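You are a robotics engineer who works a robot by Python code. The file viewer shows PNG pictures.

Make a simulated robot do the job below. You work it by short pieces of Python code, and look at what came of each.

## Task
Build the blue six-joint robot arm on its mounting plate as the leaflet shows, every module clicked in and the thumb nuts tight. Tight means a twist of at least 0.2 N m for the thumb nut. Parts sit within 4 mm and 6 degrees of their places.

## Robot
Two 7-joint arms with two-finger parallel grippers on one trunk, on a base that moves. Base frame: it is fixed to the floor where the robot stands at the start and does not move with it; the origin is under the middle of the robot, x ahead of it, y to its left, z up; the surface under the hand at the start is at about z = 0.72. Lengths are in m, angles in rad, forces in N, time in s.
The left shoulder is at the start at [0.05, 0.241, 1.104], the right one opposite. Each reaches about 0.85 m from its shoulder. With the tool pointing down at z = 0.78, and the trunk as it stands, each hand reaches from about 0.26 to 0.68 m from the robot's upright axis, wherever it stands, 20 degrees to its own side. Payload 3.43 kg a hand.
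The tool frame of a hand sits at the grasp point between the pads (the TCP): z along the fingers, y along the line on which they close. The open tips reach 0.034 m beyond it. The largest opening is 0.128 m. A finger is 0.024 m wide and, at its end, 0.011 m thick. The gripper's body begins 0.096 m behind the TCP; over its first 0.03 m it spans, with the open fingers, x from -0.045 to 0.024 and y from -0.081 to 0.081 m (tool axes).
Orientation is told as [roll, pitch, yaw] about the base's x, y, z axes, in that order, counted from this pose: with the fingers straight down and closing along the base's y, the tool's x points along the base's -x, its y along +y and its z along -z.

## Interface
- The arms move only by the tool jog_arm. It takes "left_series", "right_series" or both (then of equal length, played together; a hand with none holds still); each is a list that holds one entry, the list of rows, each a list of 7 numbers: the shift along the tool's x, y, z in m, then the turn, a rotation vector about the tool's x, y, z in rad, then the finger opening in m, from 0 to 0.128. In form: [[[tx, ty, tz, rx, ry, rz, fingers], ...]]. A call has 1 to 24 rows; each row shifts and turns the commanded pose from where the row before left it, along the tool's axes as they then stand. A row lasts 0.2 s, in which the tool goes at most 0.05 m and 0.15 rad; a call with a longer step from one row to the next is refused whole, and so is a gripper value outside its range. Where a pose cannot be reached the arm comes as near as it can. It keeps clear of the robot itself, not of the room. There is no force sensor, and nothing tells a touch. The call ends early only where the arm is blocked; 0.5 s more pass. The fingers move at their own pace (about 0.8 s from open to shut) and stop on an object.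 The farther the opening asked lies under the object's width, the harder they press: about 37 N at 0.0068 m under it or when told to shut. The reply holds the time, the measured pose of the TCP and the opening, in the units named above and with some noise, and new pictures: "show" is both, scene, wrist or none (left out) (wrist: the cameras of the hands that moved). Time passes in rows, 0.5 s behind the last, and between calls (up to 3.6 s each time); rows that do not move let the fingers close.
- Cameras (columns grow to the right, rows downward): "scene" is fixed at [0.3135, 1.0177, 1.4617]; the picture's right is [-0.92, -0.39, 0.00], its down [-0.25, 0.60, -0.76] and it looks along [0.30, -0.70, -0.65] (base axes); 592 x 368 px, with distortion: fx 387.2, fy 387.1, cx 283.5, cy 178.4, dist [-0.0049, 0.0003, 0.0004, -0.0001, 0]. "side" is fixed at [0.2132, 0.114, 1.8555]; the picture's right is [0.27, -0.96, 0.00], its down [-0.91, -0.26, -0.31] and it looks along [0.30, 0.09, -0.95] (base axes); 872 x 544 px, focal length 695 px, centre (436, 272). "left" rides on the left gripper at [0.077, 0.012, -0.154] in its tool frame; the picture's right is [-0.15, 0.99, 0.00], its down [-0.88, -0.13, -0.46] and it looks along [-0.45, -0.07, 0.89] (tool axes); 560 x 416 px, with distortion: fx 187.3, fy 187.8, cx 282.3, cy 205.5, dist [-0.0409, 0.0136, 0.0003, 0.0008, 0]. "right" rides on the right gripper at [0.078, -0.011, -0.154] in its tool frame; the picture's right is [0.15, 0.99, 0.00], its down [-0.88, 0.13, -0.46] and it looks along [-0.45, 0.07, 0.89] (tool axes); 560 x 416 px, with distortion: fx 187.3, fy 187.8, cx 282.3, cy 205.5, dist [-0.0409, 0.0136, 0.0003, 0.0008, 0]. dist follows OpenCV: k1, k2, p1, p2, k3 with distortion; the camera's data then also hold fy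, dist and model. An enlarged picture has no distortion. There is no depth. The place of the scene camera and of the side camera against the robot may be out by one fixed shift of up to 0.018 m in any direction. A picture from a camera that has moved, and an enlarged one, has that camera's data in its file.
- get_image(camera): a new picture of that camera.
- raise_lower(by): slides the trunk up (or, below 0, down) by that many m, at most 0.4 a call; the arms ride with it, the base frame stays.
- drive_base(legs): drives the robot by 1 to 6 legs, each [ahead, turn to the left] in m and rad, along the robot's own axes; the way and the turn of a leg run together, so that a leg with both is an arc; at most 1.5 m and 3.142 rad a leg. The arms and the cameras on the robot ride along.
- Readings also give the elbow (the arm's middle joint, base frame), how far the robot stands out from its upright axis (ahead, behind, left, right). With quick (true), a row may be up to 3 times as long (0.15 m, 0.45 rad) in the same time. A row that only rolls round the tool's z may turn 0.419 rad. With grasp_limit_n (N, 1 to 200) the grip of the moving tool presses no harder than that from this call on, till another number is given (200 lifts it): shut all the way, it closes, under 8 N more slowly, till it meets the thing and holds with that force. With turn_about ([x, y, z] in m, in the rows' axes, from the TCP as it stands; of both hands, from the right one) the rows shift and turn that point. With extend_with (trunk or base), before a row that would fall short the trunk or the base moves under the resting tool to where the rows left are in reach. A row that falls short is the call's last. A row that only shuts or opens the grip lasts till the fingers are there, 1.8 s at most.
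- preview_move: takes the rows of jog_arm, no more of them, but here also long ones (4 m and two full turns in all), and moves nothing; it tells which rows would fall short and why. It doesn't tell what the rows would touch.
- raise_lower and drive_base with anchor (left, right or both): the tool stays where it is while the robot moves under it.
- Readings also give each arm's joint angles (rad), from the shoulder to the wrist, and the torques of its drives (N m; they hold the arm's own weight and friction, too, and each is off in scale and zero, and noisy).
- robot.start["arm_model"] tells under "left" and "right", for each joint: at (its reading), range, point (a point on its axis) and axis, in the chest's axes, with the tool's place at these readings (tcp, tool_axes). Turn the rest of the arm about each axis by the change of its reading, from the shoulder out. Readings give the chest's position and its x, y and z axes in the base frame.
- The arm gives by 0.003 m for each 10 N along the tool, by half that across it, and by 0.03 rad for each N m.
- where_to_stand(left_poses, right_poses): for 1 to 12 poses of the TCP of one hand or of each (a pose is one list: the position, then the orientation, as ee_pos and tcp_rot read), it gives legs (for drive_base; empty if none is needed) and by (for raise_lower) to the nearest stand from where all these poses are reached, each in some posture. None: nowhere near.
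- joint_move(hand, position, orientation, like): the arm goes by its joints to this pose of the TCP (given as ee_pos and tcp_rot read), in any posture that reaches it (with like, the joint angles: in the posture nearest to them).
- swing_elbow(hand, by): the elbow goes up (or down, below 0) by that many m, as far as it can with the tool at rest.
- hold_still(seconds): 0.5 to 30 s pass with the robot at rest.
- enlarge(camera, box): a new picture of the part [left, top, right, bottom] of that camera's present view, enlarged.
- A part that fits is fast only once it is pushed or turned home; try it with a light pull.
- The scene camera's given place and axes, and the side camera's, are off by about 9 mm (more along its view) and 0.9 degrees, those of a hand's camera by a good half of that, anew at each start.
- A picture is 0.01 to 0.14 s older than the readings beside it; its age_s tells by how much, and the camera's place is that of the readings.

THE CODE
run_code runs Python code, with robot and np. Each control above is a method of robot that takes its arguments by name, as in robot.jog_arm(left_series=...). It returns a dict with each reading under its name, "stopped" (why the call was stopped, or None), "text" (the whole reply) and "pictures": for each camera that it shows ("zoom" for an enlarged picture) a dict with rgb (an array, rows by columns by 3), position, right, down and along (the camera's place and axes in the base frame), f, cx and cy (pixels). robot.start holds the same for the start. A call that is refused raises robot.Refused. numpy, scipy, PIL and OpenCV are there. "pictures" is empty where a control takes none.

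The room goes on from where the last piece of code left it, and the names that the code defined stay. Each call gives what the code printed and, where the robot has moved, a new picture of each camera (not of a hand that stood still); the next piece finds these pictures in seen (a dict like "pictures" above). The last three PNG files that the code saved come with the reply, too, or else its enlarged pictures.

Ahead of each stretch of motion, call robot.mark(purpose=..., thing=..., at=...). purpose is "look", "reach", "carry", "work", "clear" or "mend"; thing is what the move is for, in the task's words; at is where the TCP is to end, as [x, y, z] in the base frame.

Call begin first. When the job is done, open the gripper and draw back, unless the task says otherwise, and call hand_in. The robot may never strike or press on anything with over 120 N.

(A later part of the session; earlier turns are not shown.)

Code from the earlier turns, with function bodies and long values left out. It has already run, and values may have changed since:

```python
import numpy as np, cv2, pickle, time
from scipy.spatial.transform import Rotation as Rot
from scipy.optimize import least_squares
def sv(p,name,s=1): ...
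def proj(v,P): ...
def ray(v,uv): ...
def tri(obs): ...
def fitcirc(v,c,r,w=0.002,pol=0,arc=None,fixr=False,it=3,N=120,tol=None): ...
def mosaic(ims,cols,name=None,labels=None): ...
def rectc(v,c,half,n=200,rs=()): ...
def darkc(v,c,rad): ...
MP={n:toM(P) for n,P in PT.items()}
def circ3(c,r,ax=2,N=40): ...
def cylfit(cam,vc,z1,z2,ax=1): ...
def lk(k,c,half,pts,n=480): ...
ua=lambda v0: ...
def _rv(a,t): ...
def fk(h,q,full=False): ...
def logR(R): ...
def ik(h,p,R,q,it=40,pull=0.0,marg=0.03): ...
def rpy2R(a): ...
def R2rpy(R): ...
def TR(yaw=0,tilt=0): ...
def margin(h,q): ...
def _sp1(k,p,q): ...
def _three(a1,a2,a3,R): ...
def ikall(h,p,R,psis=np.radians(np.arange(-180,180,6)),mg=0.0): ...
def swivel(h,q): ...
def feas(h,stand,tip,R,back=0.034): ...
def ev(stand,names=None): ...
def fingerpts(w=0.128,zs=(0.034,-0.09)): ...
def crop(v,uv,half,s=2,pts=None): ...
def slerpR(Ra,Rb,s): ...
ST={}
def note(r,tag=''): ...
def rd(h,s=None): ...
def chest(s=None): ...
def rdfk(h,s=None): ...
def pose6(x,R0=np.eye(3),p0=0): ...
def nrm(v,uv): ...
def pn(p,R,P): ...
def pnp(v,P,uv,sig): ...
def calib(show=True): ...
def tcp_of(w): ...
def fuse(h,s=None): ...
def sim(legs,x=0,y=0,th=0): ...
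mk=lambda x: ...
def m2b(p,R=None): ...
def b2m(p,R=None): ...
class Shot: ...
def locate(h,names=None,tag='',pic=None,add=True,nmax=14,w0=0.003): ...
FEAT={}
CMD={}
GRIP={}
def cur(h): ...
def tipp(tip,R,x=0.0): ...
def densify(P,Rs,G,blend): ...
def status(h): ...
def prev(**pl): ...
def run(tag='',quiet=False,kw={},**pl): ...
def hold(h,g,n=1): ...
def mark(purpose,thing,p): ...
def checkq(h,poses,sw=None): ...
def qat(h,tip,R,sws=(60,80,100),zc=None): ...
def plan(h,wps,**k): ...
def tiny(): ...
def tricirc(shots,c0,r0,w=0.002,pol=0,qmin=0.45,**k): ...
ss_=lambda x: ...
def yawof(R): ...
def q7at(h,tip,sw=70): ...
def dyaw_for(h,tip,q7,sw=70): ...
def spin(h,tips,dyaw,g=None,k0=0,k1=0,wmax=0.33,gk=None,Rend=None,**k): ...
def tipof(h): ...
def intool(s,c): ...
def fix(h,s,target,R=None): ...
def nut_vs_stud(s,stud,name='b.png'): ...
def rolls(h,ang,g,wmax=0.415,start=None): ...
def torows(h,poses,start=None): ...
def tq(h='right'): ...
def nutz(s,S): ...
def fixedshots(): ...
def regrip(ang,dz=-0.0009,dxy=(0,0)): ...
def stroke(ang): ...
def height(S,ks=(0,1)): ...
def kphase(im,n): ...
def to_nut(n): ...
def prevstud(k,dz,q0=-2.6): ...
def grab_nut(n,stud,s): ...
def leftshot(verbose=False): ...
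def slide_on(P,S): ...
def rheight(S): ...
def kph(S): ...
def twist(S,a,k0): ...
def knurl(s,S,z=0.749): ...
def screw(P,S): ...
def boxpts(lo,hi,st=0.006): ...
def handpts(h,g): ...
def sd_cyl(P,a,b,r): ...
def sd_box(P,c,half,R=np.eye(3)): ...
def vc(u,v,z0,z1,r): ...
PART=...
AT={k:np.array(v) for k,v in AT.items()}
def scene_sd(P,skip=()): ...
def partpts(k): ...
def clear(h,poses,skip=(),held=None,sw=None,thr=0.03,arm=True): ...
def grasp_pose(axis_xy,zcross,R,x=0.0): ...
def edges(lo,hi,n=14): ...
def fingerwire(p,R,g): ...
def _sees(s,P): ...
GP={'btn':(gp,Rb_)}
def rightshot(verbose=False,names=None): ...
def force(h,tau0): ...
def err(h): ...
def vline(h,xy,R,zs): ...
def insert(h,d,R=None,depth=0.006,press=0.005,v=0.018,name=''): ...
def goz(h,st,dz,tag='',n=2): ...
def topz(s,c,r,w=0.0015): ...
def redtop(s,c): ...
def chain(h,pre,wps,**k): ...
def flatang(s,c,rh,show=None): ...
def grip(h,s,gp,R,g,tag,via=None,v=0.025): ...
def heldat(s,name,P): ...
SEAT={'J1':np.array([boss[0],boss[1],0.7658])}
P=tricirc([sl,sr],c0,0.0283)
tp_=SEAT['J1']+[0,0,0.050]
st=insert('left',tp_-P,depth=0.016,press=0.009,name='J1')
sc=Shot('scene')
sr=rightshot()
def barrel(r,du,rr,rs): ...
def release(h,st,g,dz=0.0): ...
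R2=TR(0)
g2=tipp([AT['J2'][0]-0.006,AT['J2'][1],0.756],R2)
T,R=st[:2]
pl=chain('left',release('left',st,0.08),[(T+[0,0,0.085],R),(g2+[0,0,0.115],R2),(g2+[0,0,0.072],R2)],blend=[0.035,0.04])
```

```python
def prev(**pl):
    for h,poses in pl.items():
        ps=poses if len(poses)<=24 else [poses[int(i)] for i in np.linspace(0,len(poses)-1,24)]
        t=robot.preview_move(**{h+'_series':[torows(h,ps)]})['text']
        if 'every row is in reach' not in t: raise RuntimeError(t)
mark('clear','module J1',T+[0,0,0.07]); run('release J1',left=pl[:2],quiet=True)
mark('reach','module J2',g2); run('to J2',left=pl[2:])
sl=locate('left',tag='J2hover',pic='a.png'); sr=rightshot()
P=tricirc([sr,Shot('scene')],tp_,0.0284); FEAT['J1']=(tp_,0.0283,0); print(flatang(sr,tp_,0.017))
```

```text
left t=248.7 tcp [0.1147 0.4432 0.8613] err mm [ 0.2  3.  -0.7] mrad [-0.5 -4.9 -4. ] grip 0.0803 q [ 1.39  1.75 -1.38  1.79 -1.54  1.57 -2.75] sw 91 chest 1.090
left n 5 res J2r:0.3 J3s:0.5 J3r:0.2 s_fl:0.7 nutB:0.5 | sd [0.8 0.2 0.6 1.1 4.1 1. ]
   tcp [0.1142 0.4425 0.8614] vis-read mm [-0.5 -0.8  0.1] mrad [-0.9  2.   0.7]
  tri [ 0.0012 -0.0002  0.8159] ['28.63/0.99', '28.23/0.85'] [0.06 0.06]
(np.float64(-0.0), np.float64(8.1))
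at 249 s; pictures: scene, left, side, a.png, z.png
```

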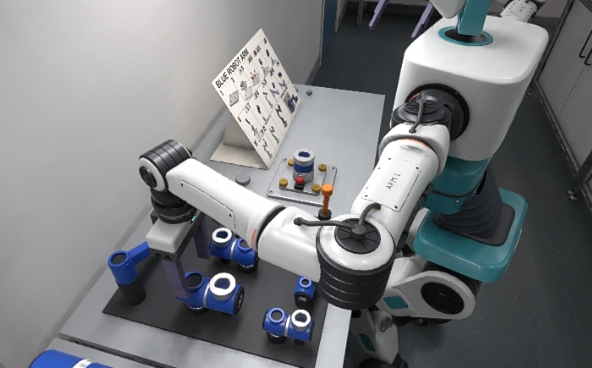

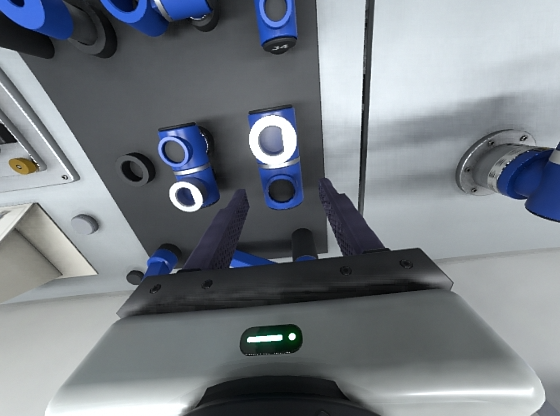

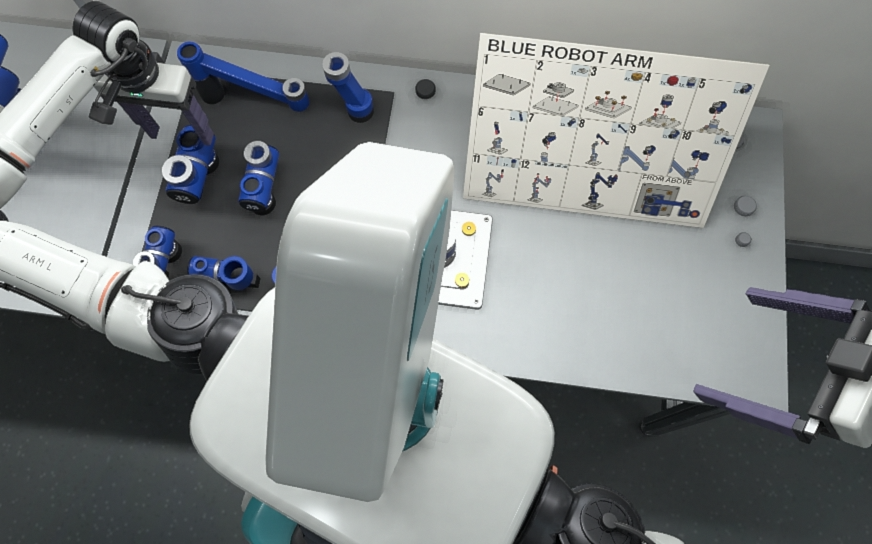

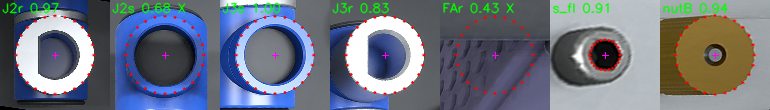

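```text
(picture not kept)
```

```python
lib=r'''
def loc(h,names=None,nmax=12,w0=0.003,verbose=True,pic=None):
    """camera pose from the known circles, held near the arm's reading"""
    s=Shot(h); p0,R0=s.position.copy(),s.R.copy(); a=s.position-s.tcp()[0]
    ns=[n for n in (names or FEAT) if n in FEAT and s.sees(FEAT[n][0]) and (s.position[2]-FEAT[n][0][2])/np.linalg.norm(s.position-FEAT[n][0])>0.3]
    ns=sorted(ns,key=lambda n:np.linalg.norm(FEAT[n][0]-s.position))[:nmax]; x=np.zeros(6); e=[]
    for rep in range(3):
        P=[];N=[];sg=[];used=[];ims=[];lb=[]
        for n in ns:
            c0,r0,pol=FEAT[n]; v=s.view(c0,r0+0.005); c=c0
            if rep==0 and n[:2]=='s_': c=darkc(v,c0,0.003)
            c,r,q,_=fitcirc(v,c,r0,w=min([w0,0.0015,0.001][rep],r0*0.55),pol=pol,fixr=rep==0)
            ok=q>(0.55 if rep==0 else 0.65) and abs(r-r0)<0.0004+0.012*r0
            if ok: P.append(c0); N.append(nrm(v,proj(v,c))); sg.append(0.0002/np.linalg.norm(c0-s.position)+0.0002); used.append(n)
            if pic and rep==2: ims.append(rectc(v,c,max(r0*1.4,0.008),110,[r])); lb.append('%s %.2f%s'%(n,q,'' if ok else ' X'))
        if not P: break
        P=np.array(P); N=np.array(N); sg=np.array(sg)[:,None]
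        def f(x):
            p,R=pose6(x,R0,p0); return np.r_[((pn(p,R,P)-N)/sg).ravel(),(x[:3]-np.cross(x[3:],a))/[0.0013,0.0013,0.001],x[3:]/0.002]
        o=least_squares(f,x,loss='soft_l1',x_scale=1e-3); x=o.x; s.position,s.R=pose6(x,R0,p0); e=np.linalg.norm(o.fun[:-6].reshape(-1,2),axis=1)
    if pic and ims: mosaic(ims,7,pic,lb)
    else: tiny()
    p,R=s.tcp(); pr_,Rr=b2m(*s.read)
    if verbose: print(' ',h,' '.join('%s:%.1f'%z for z in zip(used,e)),'| tcp',p,'vis-read',np.round((p-pr_)*1e3,1),np.round(logR(R@Rr.T)*1e3,1))
    return s
def rebase(h,s): CMD[h]=m2b(*s.tcp())
def rightshot(verbose=False,names=None): return loc('right',names,14,verbose=verbose)
def carry(h,name,tgt,Rt,d,lift,hover=0.026,over=0.025,extra=(),R1=None,v=0.04):
    R1=Rt if R1 is None else R1
    wp=[(tgt+[0,0,0.028],Rt),(tgt+[0,0,lift],Rt)]+list(extra)+[(tgt+d+[0,0,hover+over],R1),(tgt+d+[0,0,hover],R1)]
    ps=plan(h,wp,blend=[0.001,min(0.05,lift-0.03)]+[0.06]*len(extra)+[0.02],v=v); prev(**{h:ps}); clear(h,ps,held=(name,GP[name])); return ps
'''
open('lib15.py','w').write(lib); exec(lib)
sl=loc('left'); rebase('left',sl)
tgt,Rt=grip('left',sl,g2,R2,0.044,'J2'); FEAT.pop('J2r'); FEAT.pop('J2s')
SEAT['J2']=np.array([0.0011,-0.0002,0.8159]); FEAT['J1']=(SEAT['J2'],0.0283,0); d=SEAT['J2']-AT['J2']
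pl=carry('left','J2',tgt,Rt,d,0.125,extra=[(tgt+d*[0.3,0.5,0]+[0,0,0.135],Rt)])
```

```text
left J2r:0.2 J2s:0.5 J3s:0.5 J3r:0.6 s_fl:0.6 nutB:0.5 | tcp [0.1141 0.4425 0.8616] vis-read [-0.6 -0.8  0.3] [-0.8  0.3  0.2]
left t=250.7 tcp [0.1154 0.4405 0.7905] err mm [0.9 0.3 0.5] mrad [2.8 5.1 3.9] grip 0.0554 q [ 1.27  1.71 -1.52  1.76 -1.58  1.32 -2.73] sw 101 chest 1.100
  clear left: held-fix 5.1@0, held-J1 10.1@16, held-table 24.8@0
at 251 s; pictures: scene, left, side, z.png
```

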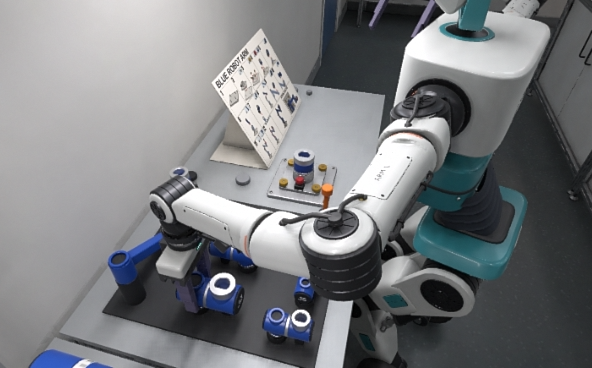

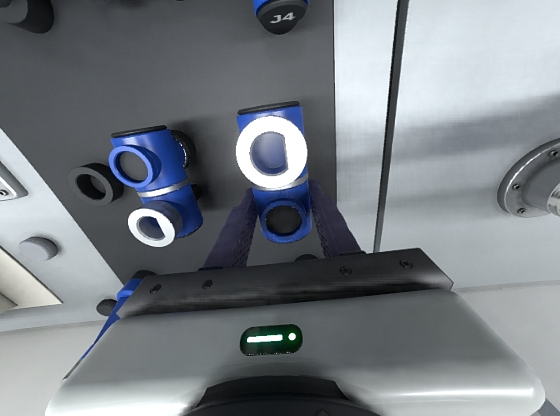

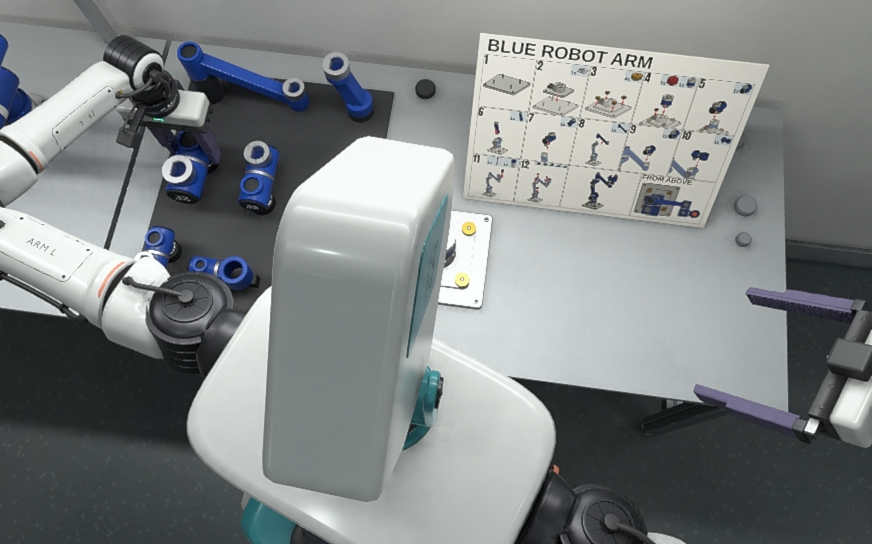

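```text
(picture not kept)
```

```python
lib=r'''
RINGS=dict(J2=[((-.062,0,.079),.0248),((0,0,.068),.0209)],J3=[((.0542,0,.071),.0209),((0,0,.060),.0179)],J4=[((-.046,0,.0631),.0167),((0,0,.0522),.0147)],
 UA=[((0,.026,.125),.0219)],FA=[((0,0,.058),.0189),((0,-.1652,-.017),.0189)],J5=[((0,0,.0502),.0117),((0,-.053,.0442),.0227)],tool=[((0,0,.024),.0198)])
AT0={k:v.copy() for k,v in AT.items()}
def partpose(h,shots,name,pic='a.png',srot=0.012,show=None):
    p,R=shots[0].tcp(); gp,Rg=GP[name]; Rp0=R@Rg.T; o0=p+Rp0@(AT0[name]-gp); x=np.zeros(6); piv=p+0.015*R[:,2]
    def pose(x):
        dR=Rot.from_rotvec(x[3:]).as_matrix(); return piv+x[:3]+dR@(o0-piv),dR@Rp0
    for rep in range(3):
        ob=[]; o,Rp=pose(x); inf=[]
        for s in shots:
            for c,r in RINGS[name]:
                C=o+Rp@c; v=s.view(C,r+0.006); cc,rr,q,e=fitcirc(v,C,r,[0.003,0.0015,0.001][rep],fixr=rep==0)
                ok=q>0.5 and abs(rr-r)<0.0006; inf.append('%s %.2f/%.2f%s'%(s.cam[:2],(rr-r)*1e3,q,'' if ok else 'X'))
                if ok: ob.append((v,np.array(c),proj(v,cc),v['f']*(0.00012/np.linalg.norm(C-v['position'])+(0.0003 if s is shots[0] else 0.0005))))
        def f(x):
            o,Rp=pose(x); return np.r_[np.concatenate([(proj(v,o+Rp@c)-uv)/sg for v,c,uv,sg in ob]+[[]]),x[:3]/0.0012,x[3:]/srot]
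        z=least_squares(f,x,loss='soft_l1',x_scale=1e-3); x=z.x
    o,Rp=pose(x); print('  %s shoulder at'%name,o,'turned mrad',np.round(logR(Rp)*1e3,1),'slip',np.round(x*1e3,1),inf,'res',np.round(np.abs(z.fun[:-6]).max() if ob else 0,1))
    return o,Rp
def seatview(shots,name,o,Rp,S,rs,rp,half=0.045,n=400,rsock=None):
    pts=[o+circ3(c,r)@Rp.T for c,r in RINGS.get(name,[])]+[o+circ3((0,0,0),rs)@Rp.T,o+circ3((0,0,-.016),rp)@Rp.T]
    if rsock: pts.append(circ3(S,rsock))
    return np.hstack([s.look(o+[0,0,0.01],half,n,pts) for s in shots])
def seatmove(h,s,o,Rp,S,Rs=np.eye(3)):
    """hand's shift and new turn that bring the part's shoulder to S, upright"""
    p,R=s.tcp(); dR=Rs@Rp.T; return S+dR@(p-o)-p,dR@cur(h)[1]
'''
open('lib16.py','w').write(lib); exec(lib)
mark('carry','module J2',tgt+d); run('carry J2',left=pl)
sl=loc('left'); sr=rightshot(True); o,Rp=partpose('left',[sl,sr],'J2')
sv(seatview([sl,sr],'J2',o,Rp,SEAT['J2'],0.025,0.014,0.06,500,0.017),'a.png')
```

```text
left t=254.6 tcp [-0.0021 -0.001   0.8939] err mm [ 2.8 -0.8  0.7] mrad [1.3 2.  3.4] grip 0.0553 q [ 1.55  0.58 -1.42  2.08 -1.52  1.7  -1.28] sw 85 chest 1.099
  left nutC:0.2 s_nl:0.5 s_nr:0.8 tool:0.7 s_fl:3.2 J5h:0.5 J3s:0.9 | tcp [-0.0031 -0.0015  0.8937] vis-read [-1.  -0.5 -0.2] [1.1 0.1 0.1]
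  right s_nr:0.2 nutA:0.2 J1:1.7 nutD:0.1 s_fr:0.1 nutC:0.4 J5h:0.7 J5s:0.3 | tcp [-0.1813 -0.3917  1.0547] vis-read [-0.1 -1.3 -0.4] [0.9 0.5 0.8]
  J2 shoulder at [ 0.0029 -0.0013  0.8426] turned mrad [ 1.5 -7.4 -0.6] slip [-0.2  0.1  0.2 -0.9 -9.5 -4.1] ['le -0.10/0.84', 'le -0.16/0.93', 'ri 0.23/0.71', 'ri 0.55/0.39X'] res 0.8
at 255 s; pictures: scene, left, side, z.png, a.png
```

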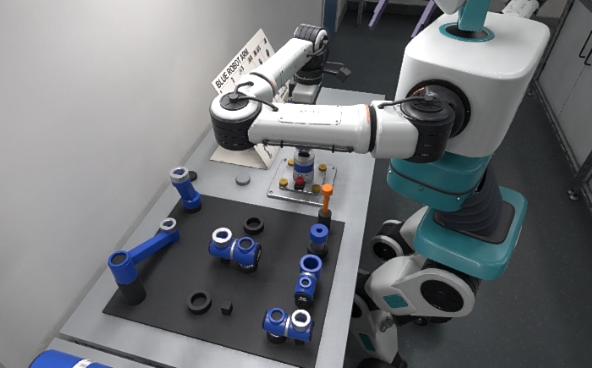

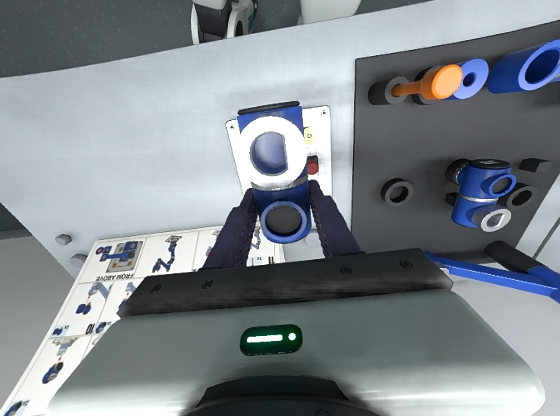

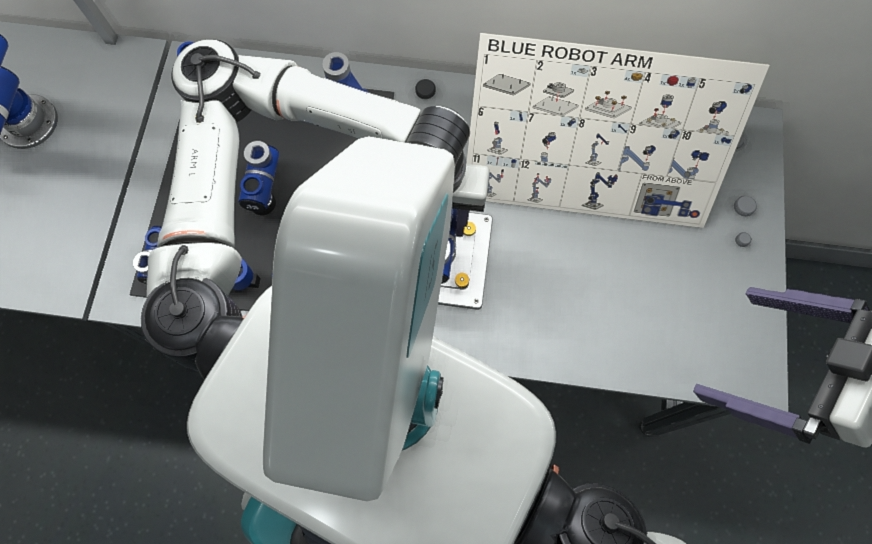

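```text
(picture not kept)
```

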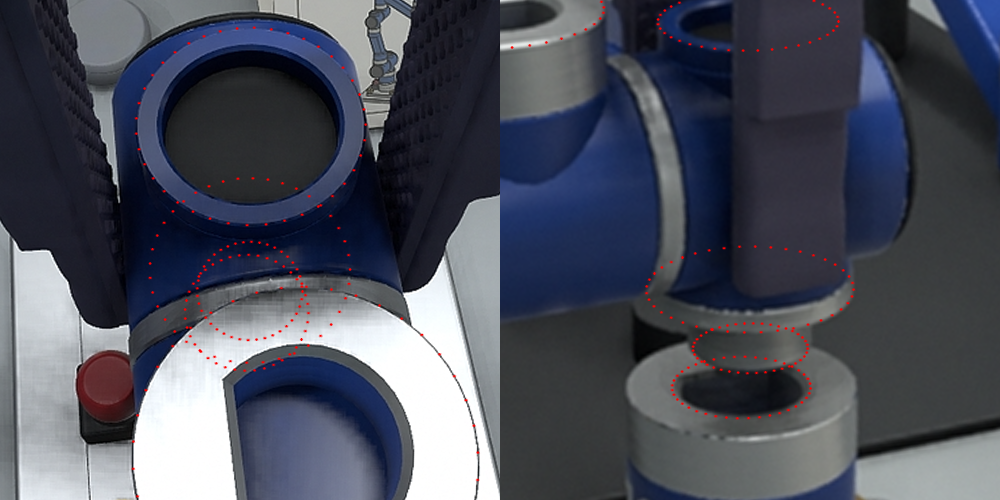

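```python
def press_pull(name,o,Rp,S,s,press=0.009,pull=0.0022,h='left',depth=0.016,Rs=np.eye(3)):
    d,R=seatmove(h,s,o,Rp,S,Rs); mark('work',LABEL[name],cur(h)[0]+d)
    st=insert(h,d,R,depth=depth,press=press,name=name)
    z=(err(h)-st[2])[2]-press; print('   seated: hand %.1f mm from the seat'%(z*1e3))
    if z<0.002 and pull: goz(h,st,max(z,-0.001)+pull+0.0003,'pull',3)
    return st
LABEL=dict(J2='module J2',UA='upper arm',J3='module J3',FA='forearm',J4='module J4',J5='module J5',tool='tool sleeve',pen='pen',cJ2='cap of J2',cFA='cap of the forearm',cJ3='cap of J3',cJ4='cap of J4',cJ5='cap of J5')
st=press_pull('J2',o,Rp,SEAT['J2'],sl); FEAT.pop('J1')
sl=loc('left'); sr=rightshot(); o,Rp=partpose('left',[sl,sr],'J2')
sv(seatview([sr,Shot('scene')],'J2',o,Rp,SEAT['J2'],0.025,0.0001,0.05,400),'a.png')
```

```text
left t=256.7 tcp [-0.0047  0.0003  0.8669] err mm [ 1.7 -0.7  9.3] mrad [ 3.9 -3.3  2.4] grip 0.0553 q [ 1.5   0.59 -1.46  2.09 -1.58  1.66 -1.29] sw 85 chest 1.098
   err change mm [-1.2  0.2  8.6] force [ -1.7  -3.6 -21. ]
   seated: hand -0.4 mm from the seat
   pull dz 2.1: tcp at 0.1 mm from seat, err change mm [-1.4  0.  -2.1] force [-1.2  2.7  2.8] grip 0.0553
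  left nutC:0.2 s_nl:0.5 s_nr:0.3 tool:0.6 J3s:0.7 J3r:0.3 | tcp [-0.0043 -0.0002  0.8674] vis-read [ 0.7 -0.4  0.1] [ 0.9 -0.8  0.3]
  J2 shoulder at [0.0014 0.     0.8164] turned mrad [ 2.5 -3.5 -0.5] slip [-0.4  0.1  0.3 -1.  -8.9 -4.2] ['le -0.16/0.83', 'le -0.21/0.93', 'ri 0.44/0.89', 'ri 0.15/0.35X'] res 0.2
at 258 s; pictures: scene, left, side, z.png, a.png
```

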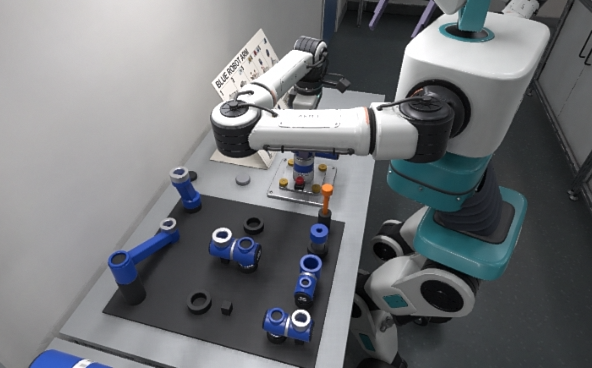

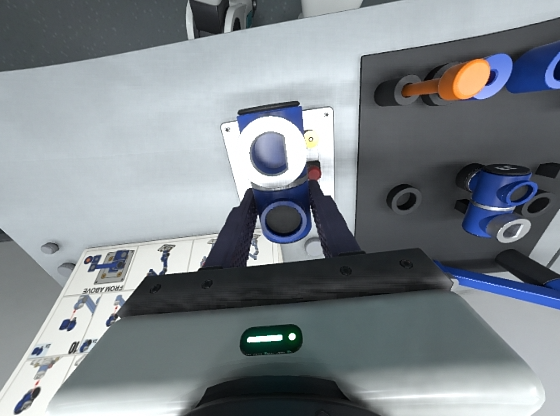

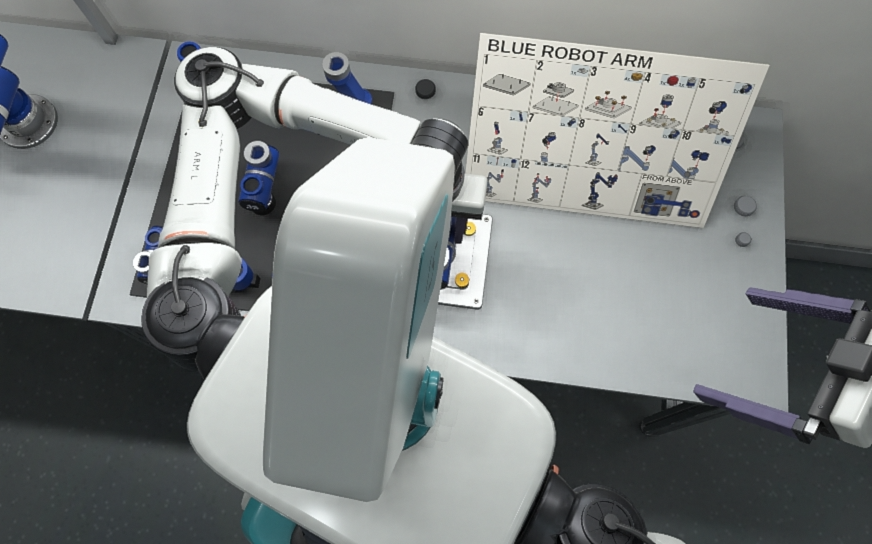

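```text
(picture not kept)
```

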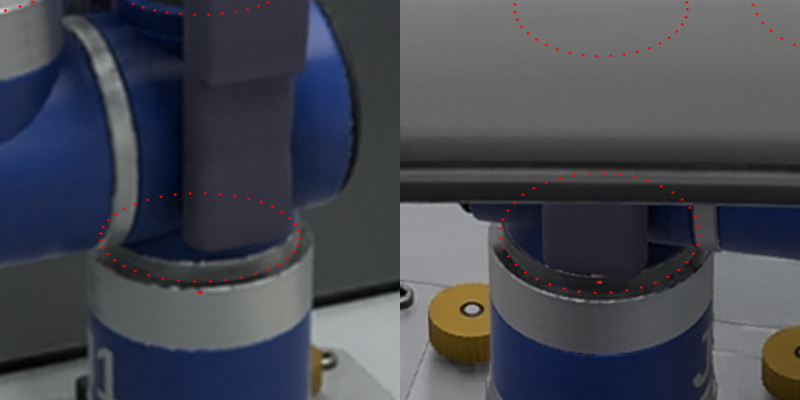

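```python
goz('left',st,0.0034,'pull',1); sl=loc('left'); sr=rightshot(); o,Rp=partpose('left',[sl,sr],'J2')
ims=[Shot('side').look([.26,.19,.80],.08,420),Shot('scene').look([.26,.19,.80],.08,420),sl.look([.26,.19,.80],.08,420)]
sv(np.hstack(ims),'a.png')
```

```text
pull dz 3.4: tcp at 0.1 mm from seat, err change mm [-1.6  0.  -3.3] force [-2.7  2.3  3.7] grip 0.0553
  left nutC:0.2 s_nl:0.3 s_nr:0.1 tool:0.5 J3s:1.4 J3r:0.6 | tcp [-0.0045 -0.0001  0.8674] vis-read [ 0.7 -0.3  0.1] [ 0.4 -0.2  1. ]
  J2 shoulder at [0.0011 0.0001 0.8166] turned mrad [ 2.  -2.4 -0.9] slip [-0.5  0.1  0.4 -1.  -7.  -4.2] ['le -0.19/0.82', 'le -0.21/0.93', 'ri 0.43/0.95', 'ri 0.50/0.40X'] res 0.4
at 258 s; pictures: scene, side, z.png, a.png
```

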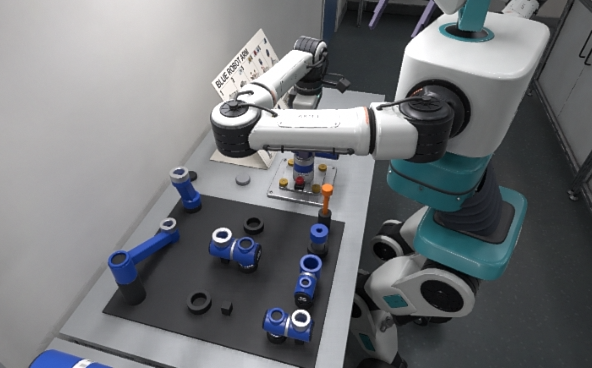

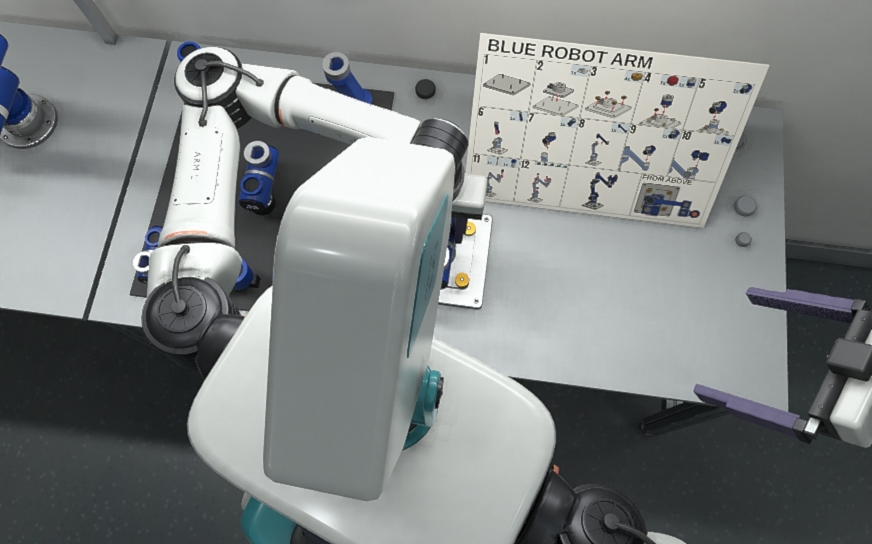

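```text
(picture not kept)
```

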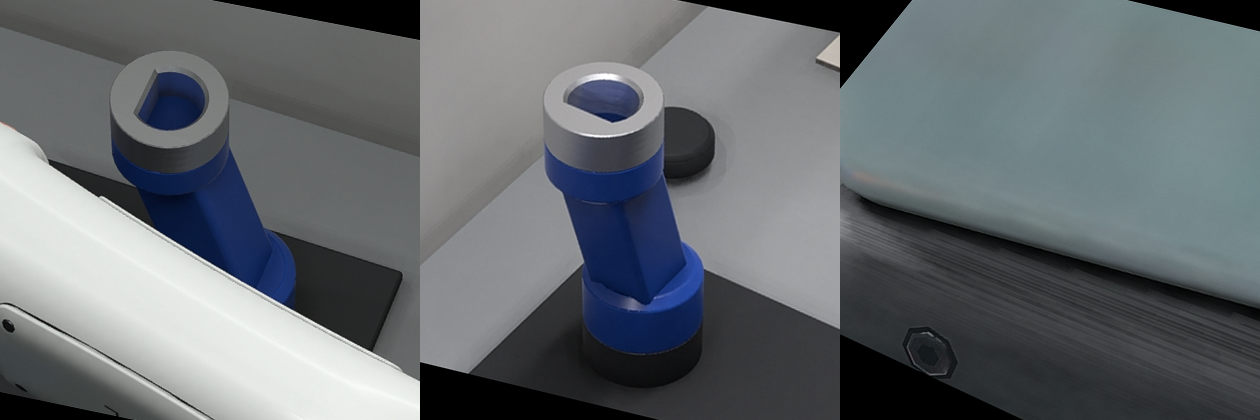

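```python
AT['J2']=SEAT['J2'].copy()
mark('clear','module J2',st[0]+[0,0,0.125]); run('release J2',left=release('left',st,0.075),quiet=True)
by=1.225-ST['chest position'][2]; c0=np.array(ST['chest position'])
r=note(robot.raise_lower(by=float(by)),'raise'); print(ST['chest position'],ST['trunk travel left (down, up)'])
sl=loc('left'); rebase('left',sl); sr=rightshot(True); rebase('right',sr)
J2r=tricirc([sl,sr],AT['J2']+RINGS['J2'][0][0],0.0248); J2s=tricirc([sl,sr],AT['J2']+RINGS['J2'][1][0],0.0209); print(flatang(sl,J2r,0.015))
for y,t in [(0,0),(30,0),(0,-10)]:
    R=TR(y,t); print(y,t); qat('left',[.2604,.2061,.836],R,(80,100)); qat('left',[-.061,.026,1.02],R,(80,100))
    try: prev(left=[(*m2b(tipp([-.061,.026,z],R),R),0.044) for z in (1.05,0.99,1.09)]); print('ok')
    except RuntimeError as e: print(e)
```

```text
[0.2291, 0.2104, 1.2215] [-0.396, 0.005]
  left nutC:0.3 tool:0.3 nutB:0.1 s_nl:0.3 s_nr:0.2 s_fr:0.1 J5h:0.1 J3s:0.4 J3r:0.0 | tcp [-0.0049  0.0002  0.9912] vis-read [-0.5  0.   0.5] [ 0.5 -0.   0.5]
  right s_nr:0.4 nutA:0.1 nutD:0.2 s_fr:0.1 nutC:0.2 s_fl:0.5 J5h:0.5 J3s:0.1 | tcp [-0.1816 -0.3911  1.1802] vis-read [-0.4 -1.3  0.3] [ 0.6  0.5 -0. ]
  tri [-0.0609 -0.0002  0.8953] ['24.63/0.97', '25.09/0.99'] [0.07 0.07]
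  tri [ 0.0011 -0.0002  0.8842] ['20.65/0.91', '21.01/0.97'] [0.05 0.05]
(np.float64(-0.0), np.float64(10.6))
0 0
   sw 80 [(array([ 1.13,  0.87, -1.21,  1.26, -1.84,  1.5 , -2.45]), array([0.02, 0.38, 1.13]))]
   sw 100 [(array([ 1.45,  0.89, -1.74,  1.26, -1.56,  1.29, -2.42]), array([0.03, 0.38, 1.19]))]
   sw 80 [(array([ 1.53,  0.57, -1.24,  2.28, -1.4 ,  1.83, -1.06]), array([0.06, 0.29, 1.21]))]
   sw 100 [(array([ 1.9 ,  0.62, -1.61,  2.28, -1.27,  1.51, -1.14]), array([0.05, 0.31, 1.3 ]))]
ok
30 0
   sw 80 [(array([ 1.13,  0.87, -1.21,  1.26, -1.84,  1.5 , -1.92]), array([0.02, 0.38, 1.13]))]
   sw 100 [(array([ 1.45,  0.89, -1.74,  1.26, -1.56,  1.29, -1.89]), array([0.03, 0.38, 1.19]))]
   sw 80 [(array([ 1.53,  0.57, -1.24,  2.28, -1.4 ,  1.83, -0.54]), array([0.06, 0.29, 1.21]))]
   sw 100 [(array([ 1.9 ,  0.62, -1.61,  2.28, -1.27,  1.51, -0.61]), array([0.05, 0.31, 1.3 ]))]
ok
0 -10
   sw 80 [(array([ 1.22,  0.73, -1.27,  0.93, -1.73,  1.62, -2.62]), array([0.04, 0.34, 1.14]))]
   sw 100 [(array([ 1.42,  0.74, -1.72,  0.93, -1.42,  1.46, -2.62]), array([0.05, 0.34, 1.18]))]
   sw 80 [(array([ 1.52,  0.64, -1.27,  2.17, -1.28,  1.76, -1.21]), array([0.06, 0.31, 1.21]))]
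   sw 100 [(array([ 1.9 ,  0.67, -1.67,  2.17, -1.13,  1.47, -1.32]), array([0.05, 0.32, 1.3 ]))]
ok
at 261 s; pictures: scene, right, left, side, z.png
```

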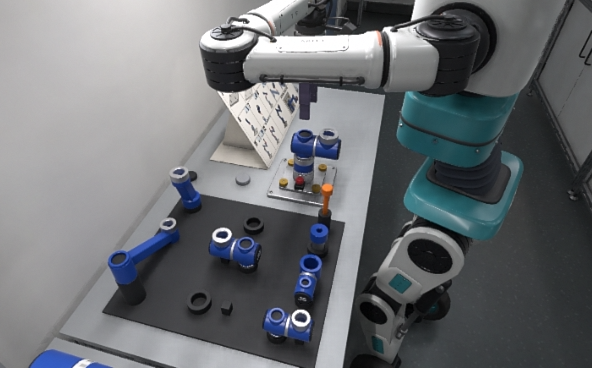

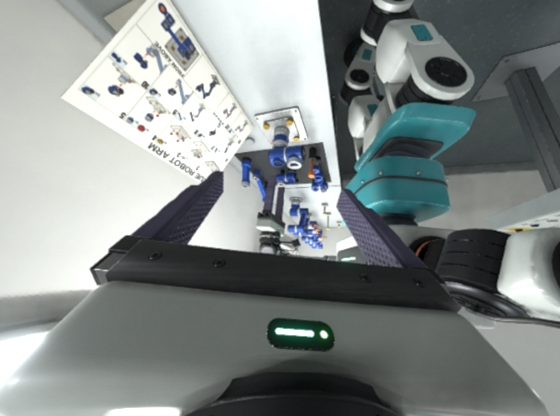

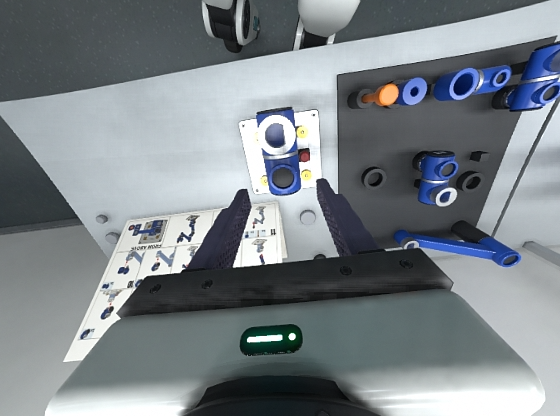

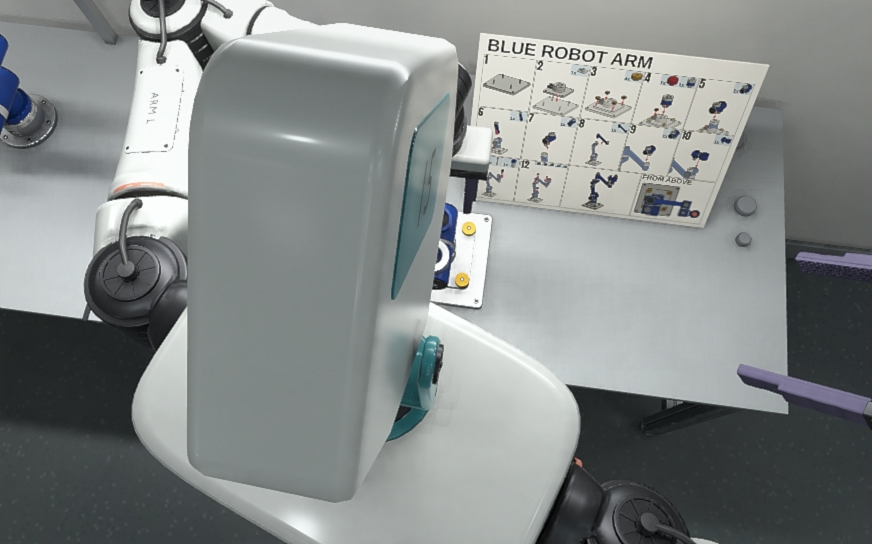

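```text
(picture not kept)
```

```python
FEAT['J2r']=(J2r,0.0248,0); FEAT['J2s']=(J2s,0.0208,0); SEAT['UA']=J2r.copy(); SEAT['cJ2']=J2s.copy()
RU=TR(0); gu=tipp([.2604,.2061,0.838],RU)
pl=plan('left',[(gu+[-0.02,-0.01,0.085],RU,0.066),(gu+[0,0,0.04],RU)],blend=0.04); prev(left=pl); clear('left',pl+[(*m2b(gu,RU),0.066)])
mark('reach','upper arm',gu); run('to UA',left=pl)
sl=loc('left'); rebase('left',sl); c,r,q,e=sl.circ(MP['UAr'],0.0219); print(c,r,q,flatang(sl,c,0.015))
sv(np.hstack([sl.look([.26,.19,.80],.06,400),Shot('scene').look([.26,.19,.84],.08,400)]),'a.png')
```

```text
clear left: finger-UA 10.9@10
left t=263.2 tcp [0.2613 0.2049 0.9143] err mm [ 0.9 -1.2  2.3] mrad [0.5 1.3 1.4] grip 0.0664 q [ 1.37  0.91 -1.48  1.28 -1.67  1.47 -2.42] sw 89 chest 1.227
  left UAr:0.3 J3r:0.8 FAr:0.8 FAs:0.2 s_fl:1.2 nutB:0.1 nutD:1.1 s_fr:0.5 | tcp [0.2609 0.2053 0.9136] vis-read [-0.4  0.4 -0.7] [0.3 0.4 0.4]
[0.2605 0.206  0.8638] 0.02160971462933807 0.7166666666666667 (np.float64(-0.0), np.float64(10.0))
at 263 s; pictures: scene, left, side, z.png, a.png
```

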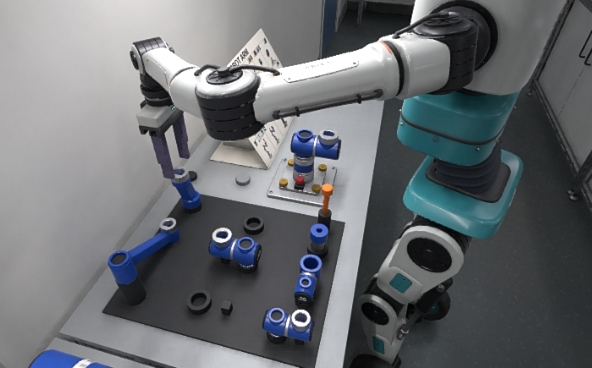

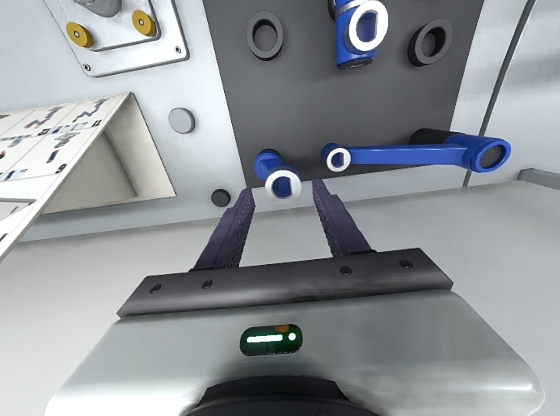

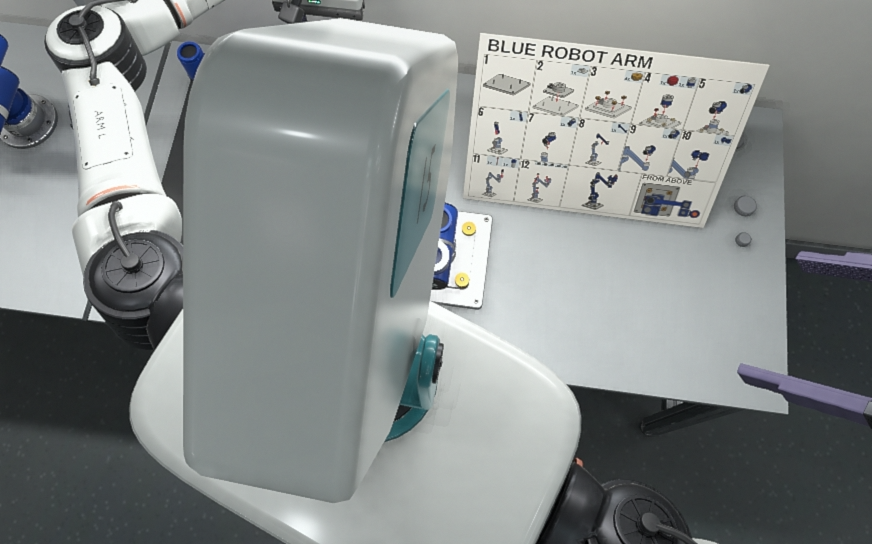

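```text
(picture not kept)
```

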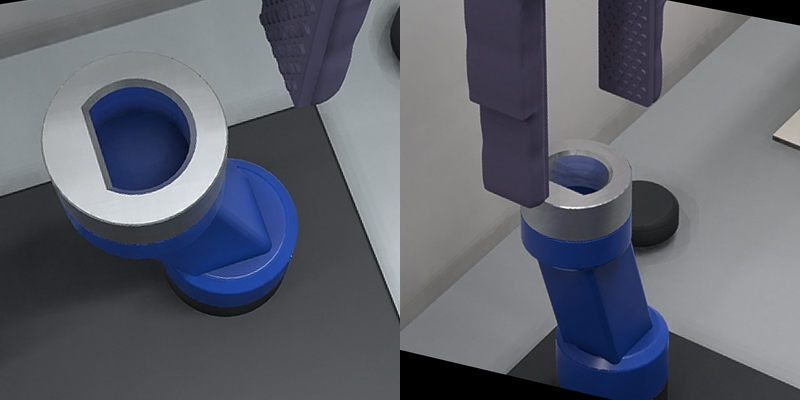

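```python
tgt,Rt=grip('left',sl,gu,RU,0.032,'UA'); FEAT.pop('UAr'); assert 0.041<ST['left_grip_width']<0.045
d=SEAT['UA']-AT['UA']
pl=carry('left','UA',tgt,Rt,d,0.10,extra=[(tgt+d*[0.55,0.5,0]+[0,0,0.215],Rt)])
mark('carry','upper arm',tgt+d); run('carry UA',left=pl)
sl=loc('left'); sr=rightshot(True); sc=Shot('scene'); o,Rp=partpose('left',[sl,sr],'UA')
sv(seatview([sl,sr,sc],'UA',o,Rp,SEAT['UA'],0.024,0.013,0.045,450,0.015),'a.png')
```

```text
left t=265.1 tcp [0.2614 0.2072 0.8722] err mm [1.  1.1 0.2] mrad [ 3.4 -6.  -3. ] grip 0.0436 q [ 1.3   0.89 -1.5   1.25 -1.7   1.38 -2.43] sw 91 chest 1.227
  clear left: held-fix 5.1@0, held-J2 10.4@14, held-table 24.8@0
left t=268.5 tcp [-0.0616  0.0272  1.0523] err mm [-0.8  1.5 -2.3] mrad [ 3.6 -5.  -2.9] grip 0.0436 q [ 1.68  0.61 -1.41  2.29 -1.36  1.69 -1.09] sw 89 chest 1.224
  left tool:0.2 nutC:0.4 s_nl:0.2 s_nr:0.1 J5h:0.2 J3s:0.1 | tcp [-0.0615  0.027   1.0524] vis-read [ 0.1 -0.2  0.1] [-0.   0.1  0.3]
  right J2r:0.4 J2s:0.3 s_nr:0.4 nutA:0.1 nutD:0.1 s_fr:0.1 nutC:0.5 s_nl:0.3 s_fl:0.0 J5h:0.3 | tcp [-0.1813 -0.3909  1.1815] vis-read [ 0.  -0.5  0.1] [-0.  -0.2  0.3]
  UA shoulder at [-0.0612  0.0016  0.9189] turned mrad [ 3.6 -5.  -2.6] slip [-0.3  0.  -0.1 -0.  -0.2  0. ] ['le -0.24/1.00', 'ri 0.64/0.44X'] res 0.0
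at 269 s; pictures: scene, left, side, z.png, a.png
```

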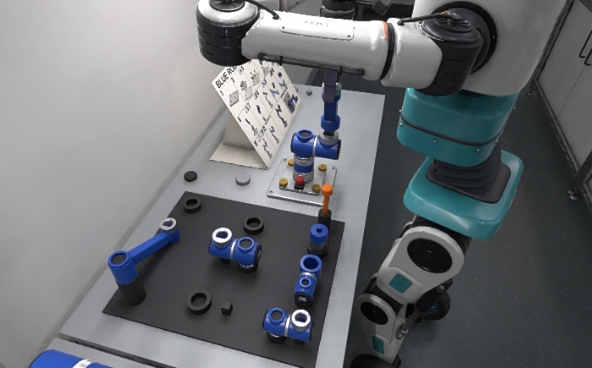

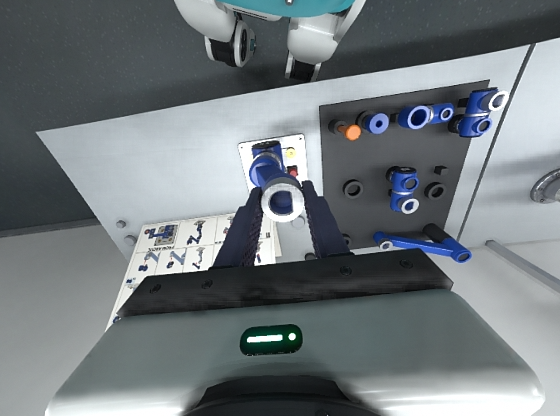

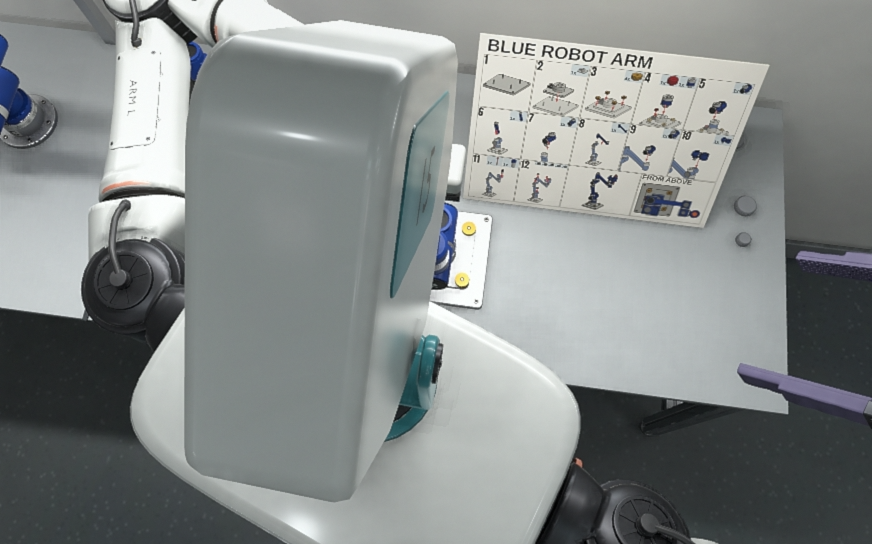

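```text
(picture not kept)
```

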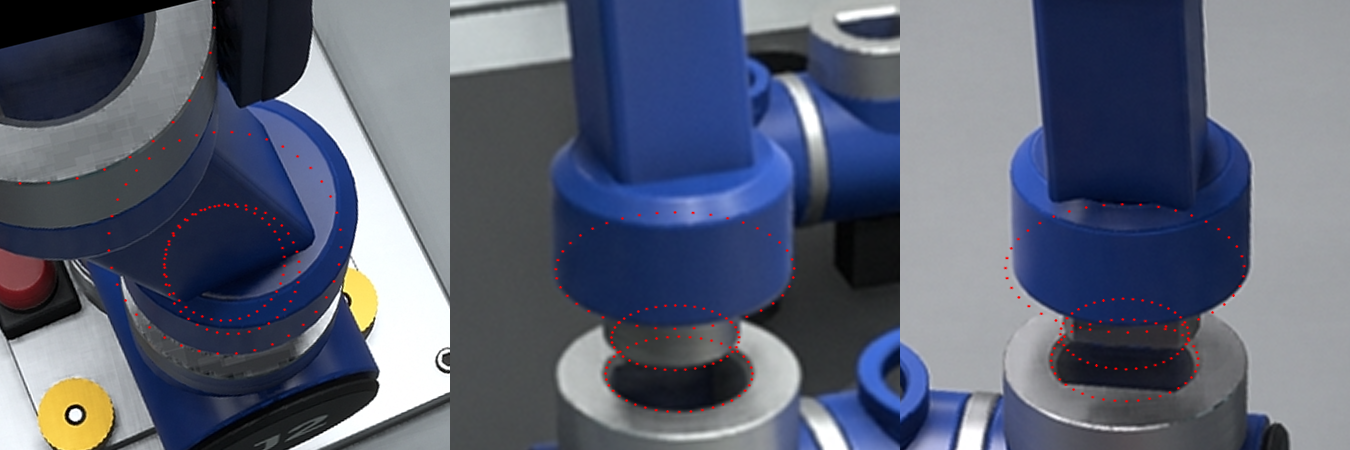

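```python
def neararc(shots,c0,r,span=70,w=0.004,fixr=True):
    c0=np.array(c0,float)
    for rep in range(3):
        o=[];inf=[]
        for s_ in shots:
            v=s_.view(c0,r+0.007); d=v['position']-c0; a=np.degrees(np.arctan2(d[1],d[0]))
            c,rr,q,e=fitcirc(v,c0,r,w,arc=(a-span,a+span),fixr=fixr); inf.append('%.2f/%.2f'%(rr*1e3,q))
            if q>0.45: o.append((v,proj(v,c)))
        c0=tri(o); w=max(w*0.5,0.001)
    print('  arc',c0,inf,np.round([np.linalg.norm(np.cross(ray(v,uv),c0-v['position']))*1e3 for v,uv in o],2)); return c0
o2=neararc([sl,sr,sc],o+[-0.001,-0.003,0.001],0.024,w=0.002)
sv(seatview([sl,sr,sc],'none',o2,Rp,SEAT['UA'],0.024,0.012,0.04,450,0.015),'a.png')
```

```text
arc [-0.0621  0.0002  0.9199] ['24.00/0.81', '24.00/0.98', '24.00/0.61'] [0.17 0.25 0.14]
at 269 s; pictures: a.png
```

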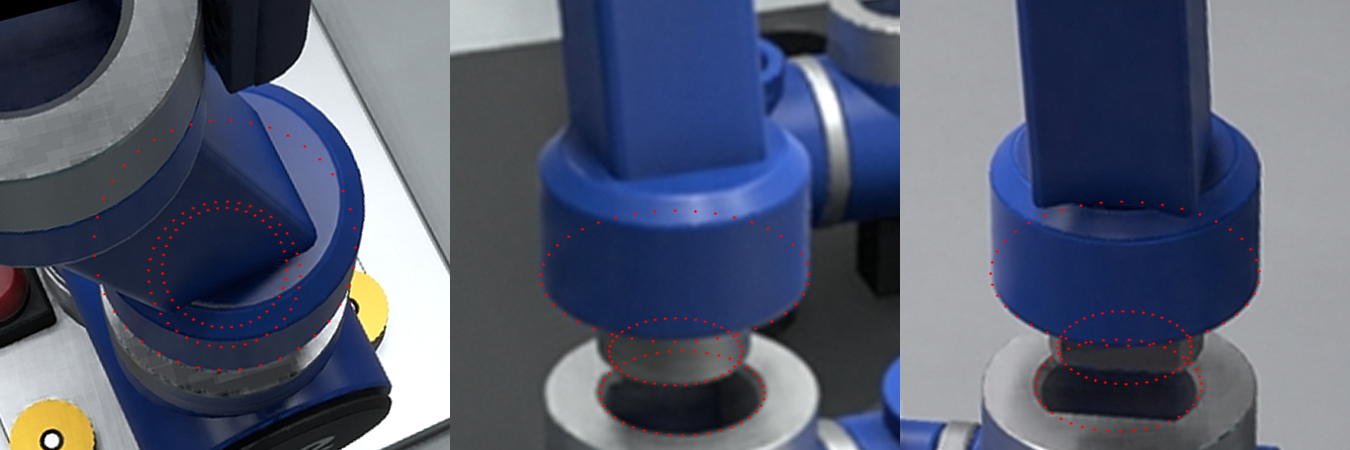

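```python
_grip=grip
def grip(h,s,gp,R,g,tag,**k):
    e0=err(h); out=_grip(h,s,gp,R,g,tag,**k); GP[tag]=(gp+0.7*(err(h)-e0),b2m(*fuse(h))[1]); return out
st=press_pull('UA',o2,np.eye(3),SEAT['UA'],sl,pull=0.003); FEAT.pop('J2r')
sl=loc('left'); sr=rightshot(); sc=Shot('scene'); P=tricirc([sl,sr],SEAT['UA']+[0,0.027,0.124],0.0219,qmin=0.35)
sv(seatview([sr,sc],'none',SEAT['UA'],np.eye(3),SEAT['UA'],0.024,0.0001,0.04,400),'a.png')
```

```text
left t=270.4 tcp [-0.0608  0.0276  1.0278] err mm [-1.2  2.4  6.8] mrad [ 2.4 -9.2 -4.7] grip 0.0436 q [ 1.62  0.61 -1.45  2.3  -1.44  1.66 -1.09] sw 89 chest 1.224
   err change mm [-0.4  0.9  9.1] force [  0.1  -1.5 -17.3]
   seated: hand 0.1 mm from the seat
   pull dz 3.4: tcp at 0.7 mm from seat, err change mm [-0.6 -0.2 -2.7] force [-1.6  4.3  6.6] grip 0.0435
  left tool:0.5 nutC:0.2 s_nl:0.3 s_nr:0.8 J5h:0.2 J3s:0.3 s_fr:3.0 | tcp [-0.0607  0.0264  1.0288] vis-read [ 0.3 -0.2  0.4] [-0.8 -1.1 -0.1]
  tri [-0.0607  0.0265  1.0201] ['21.70/1.00', '22.75/0.41'] [0.01 0.01]
at 271 s; pictures: scene, left, side, z.png, a.png
```

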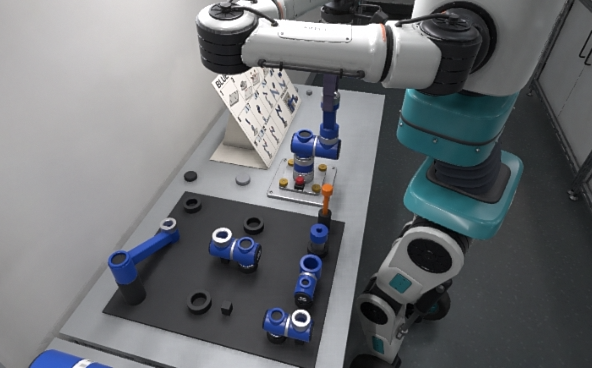

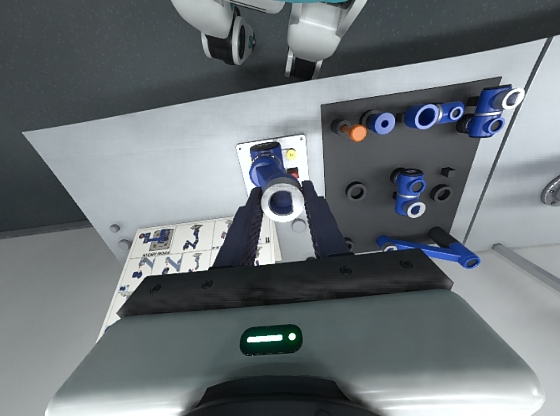

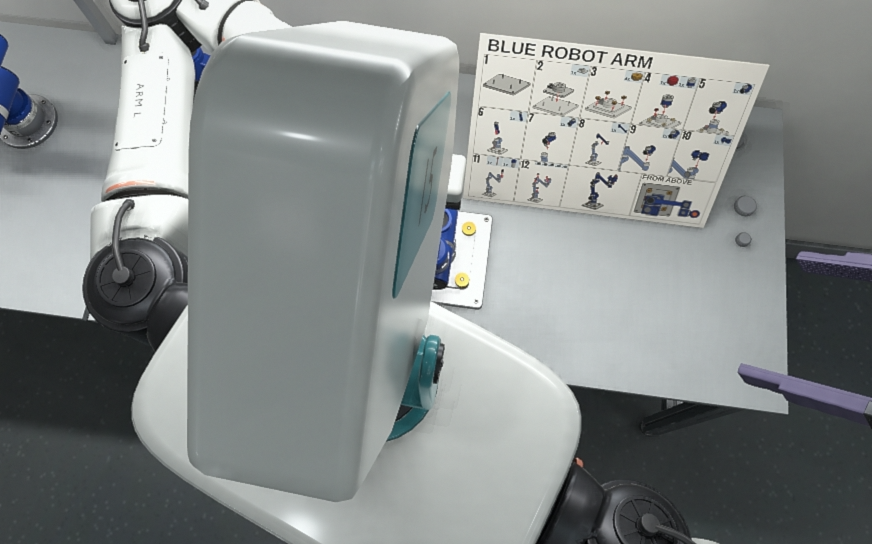

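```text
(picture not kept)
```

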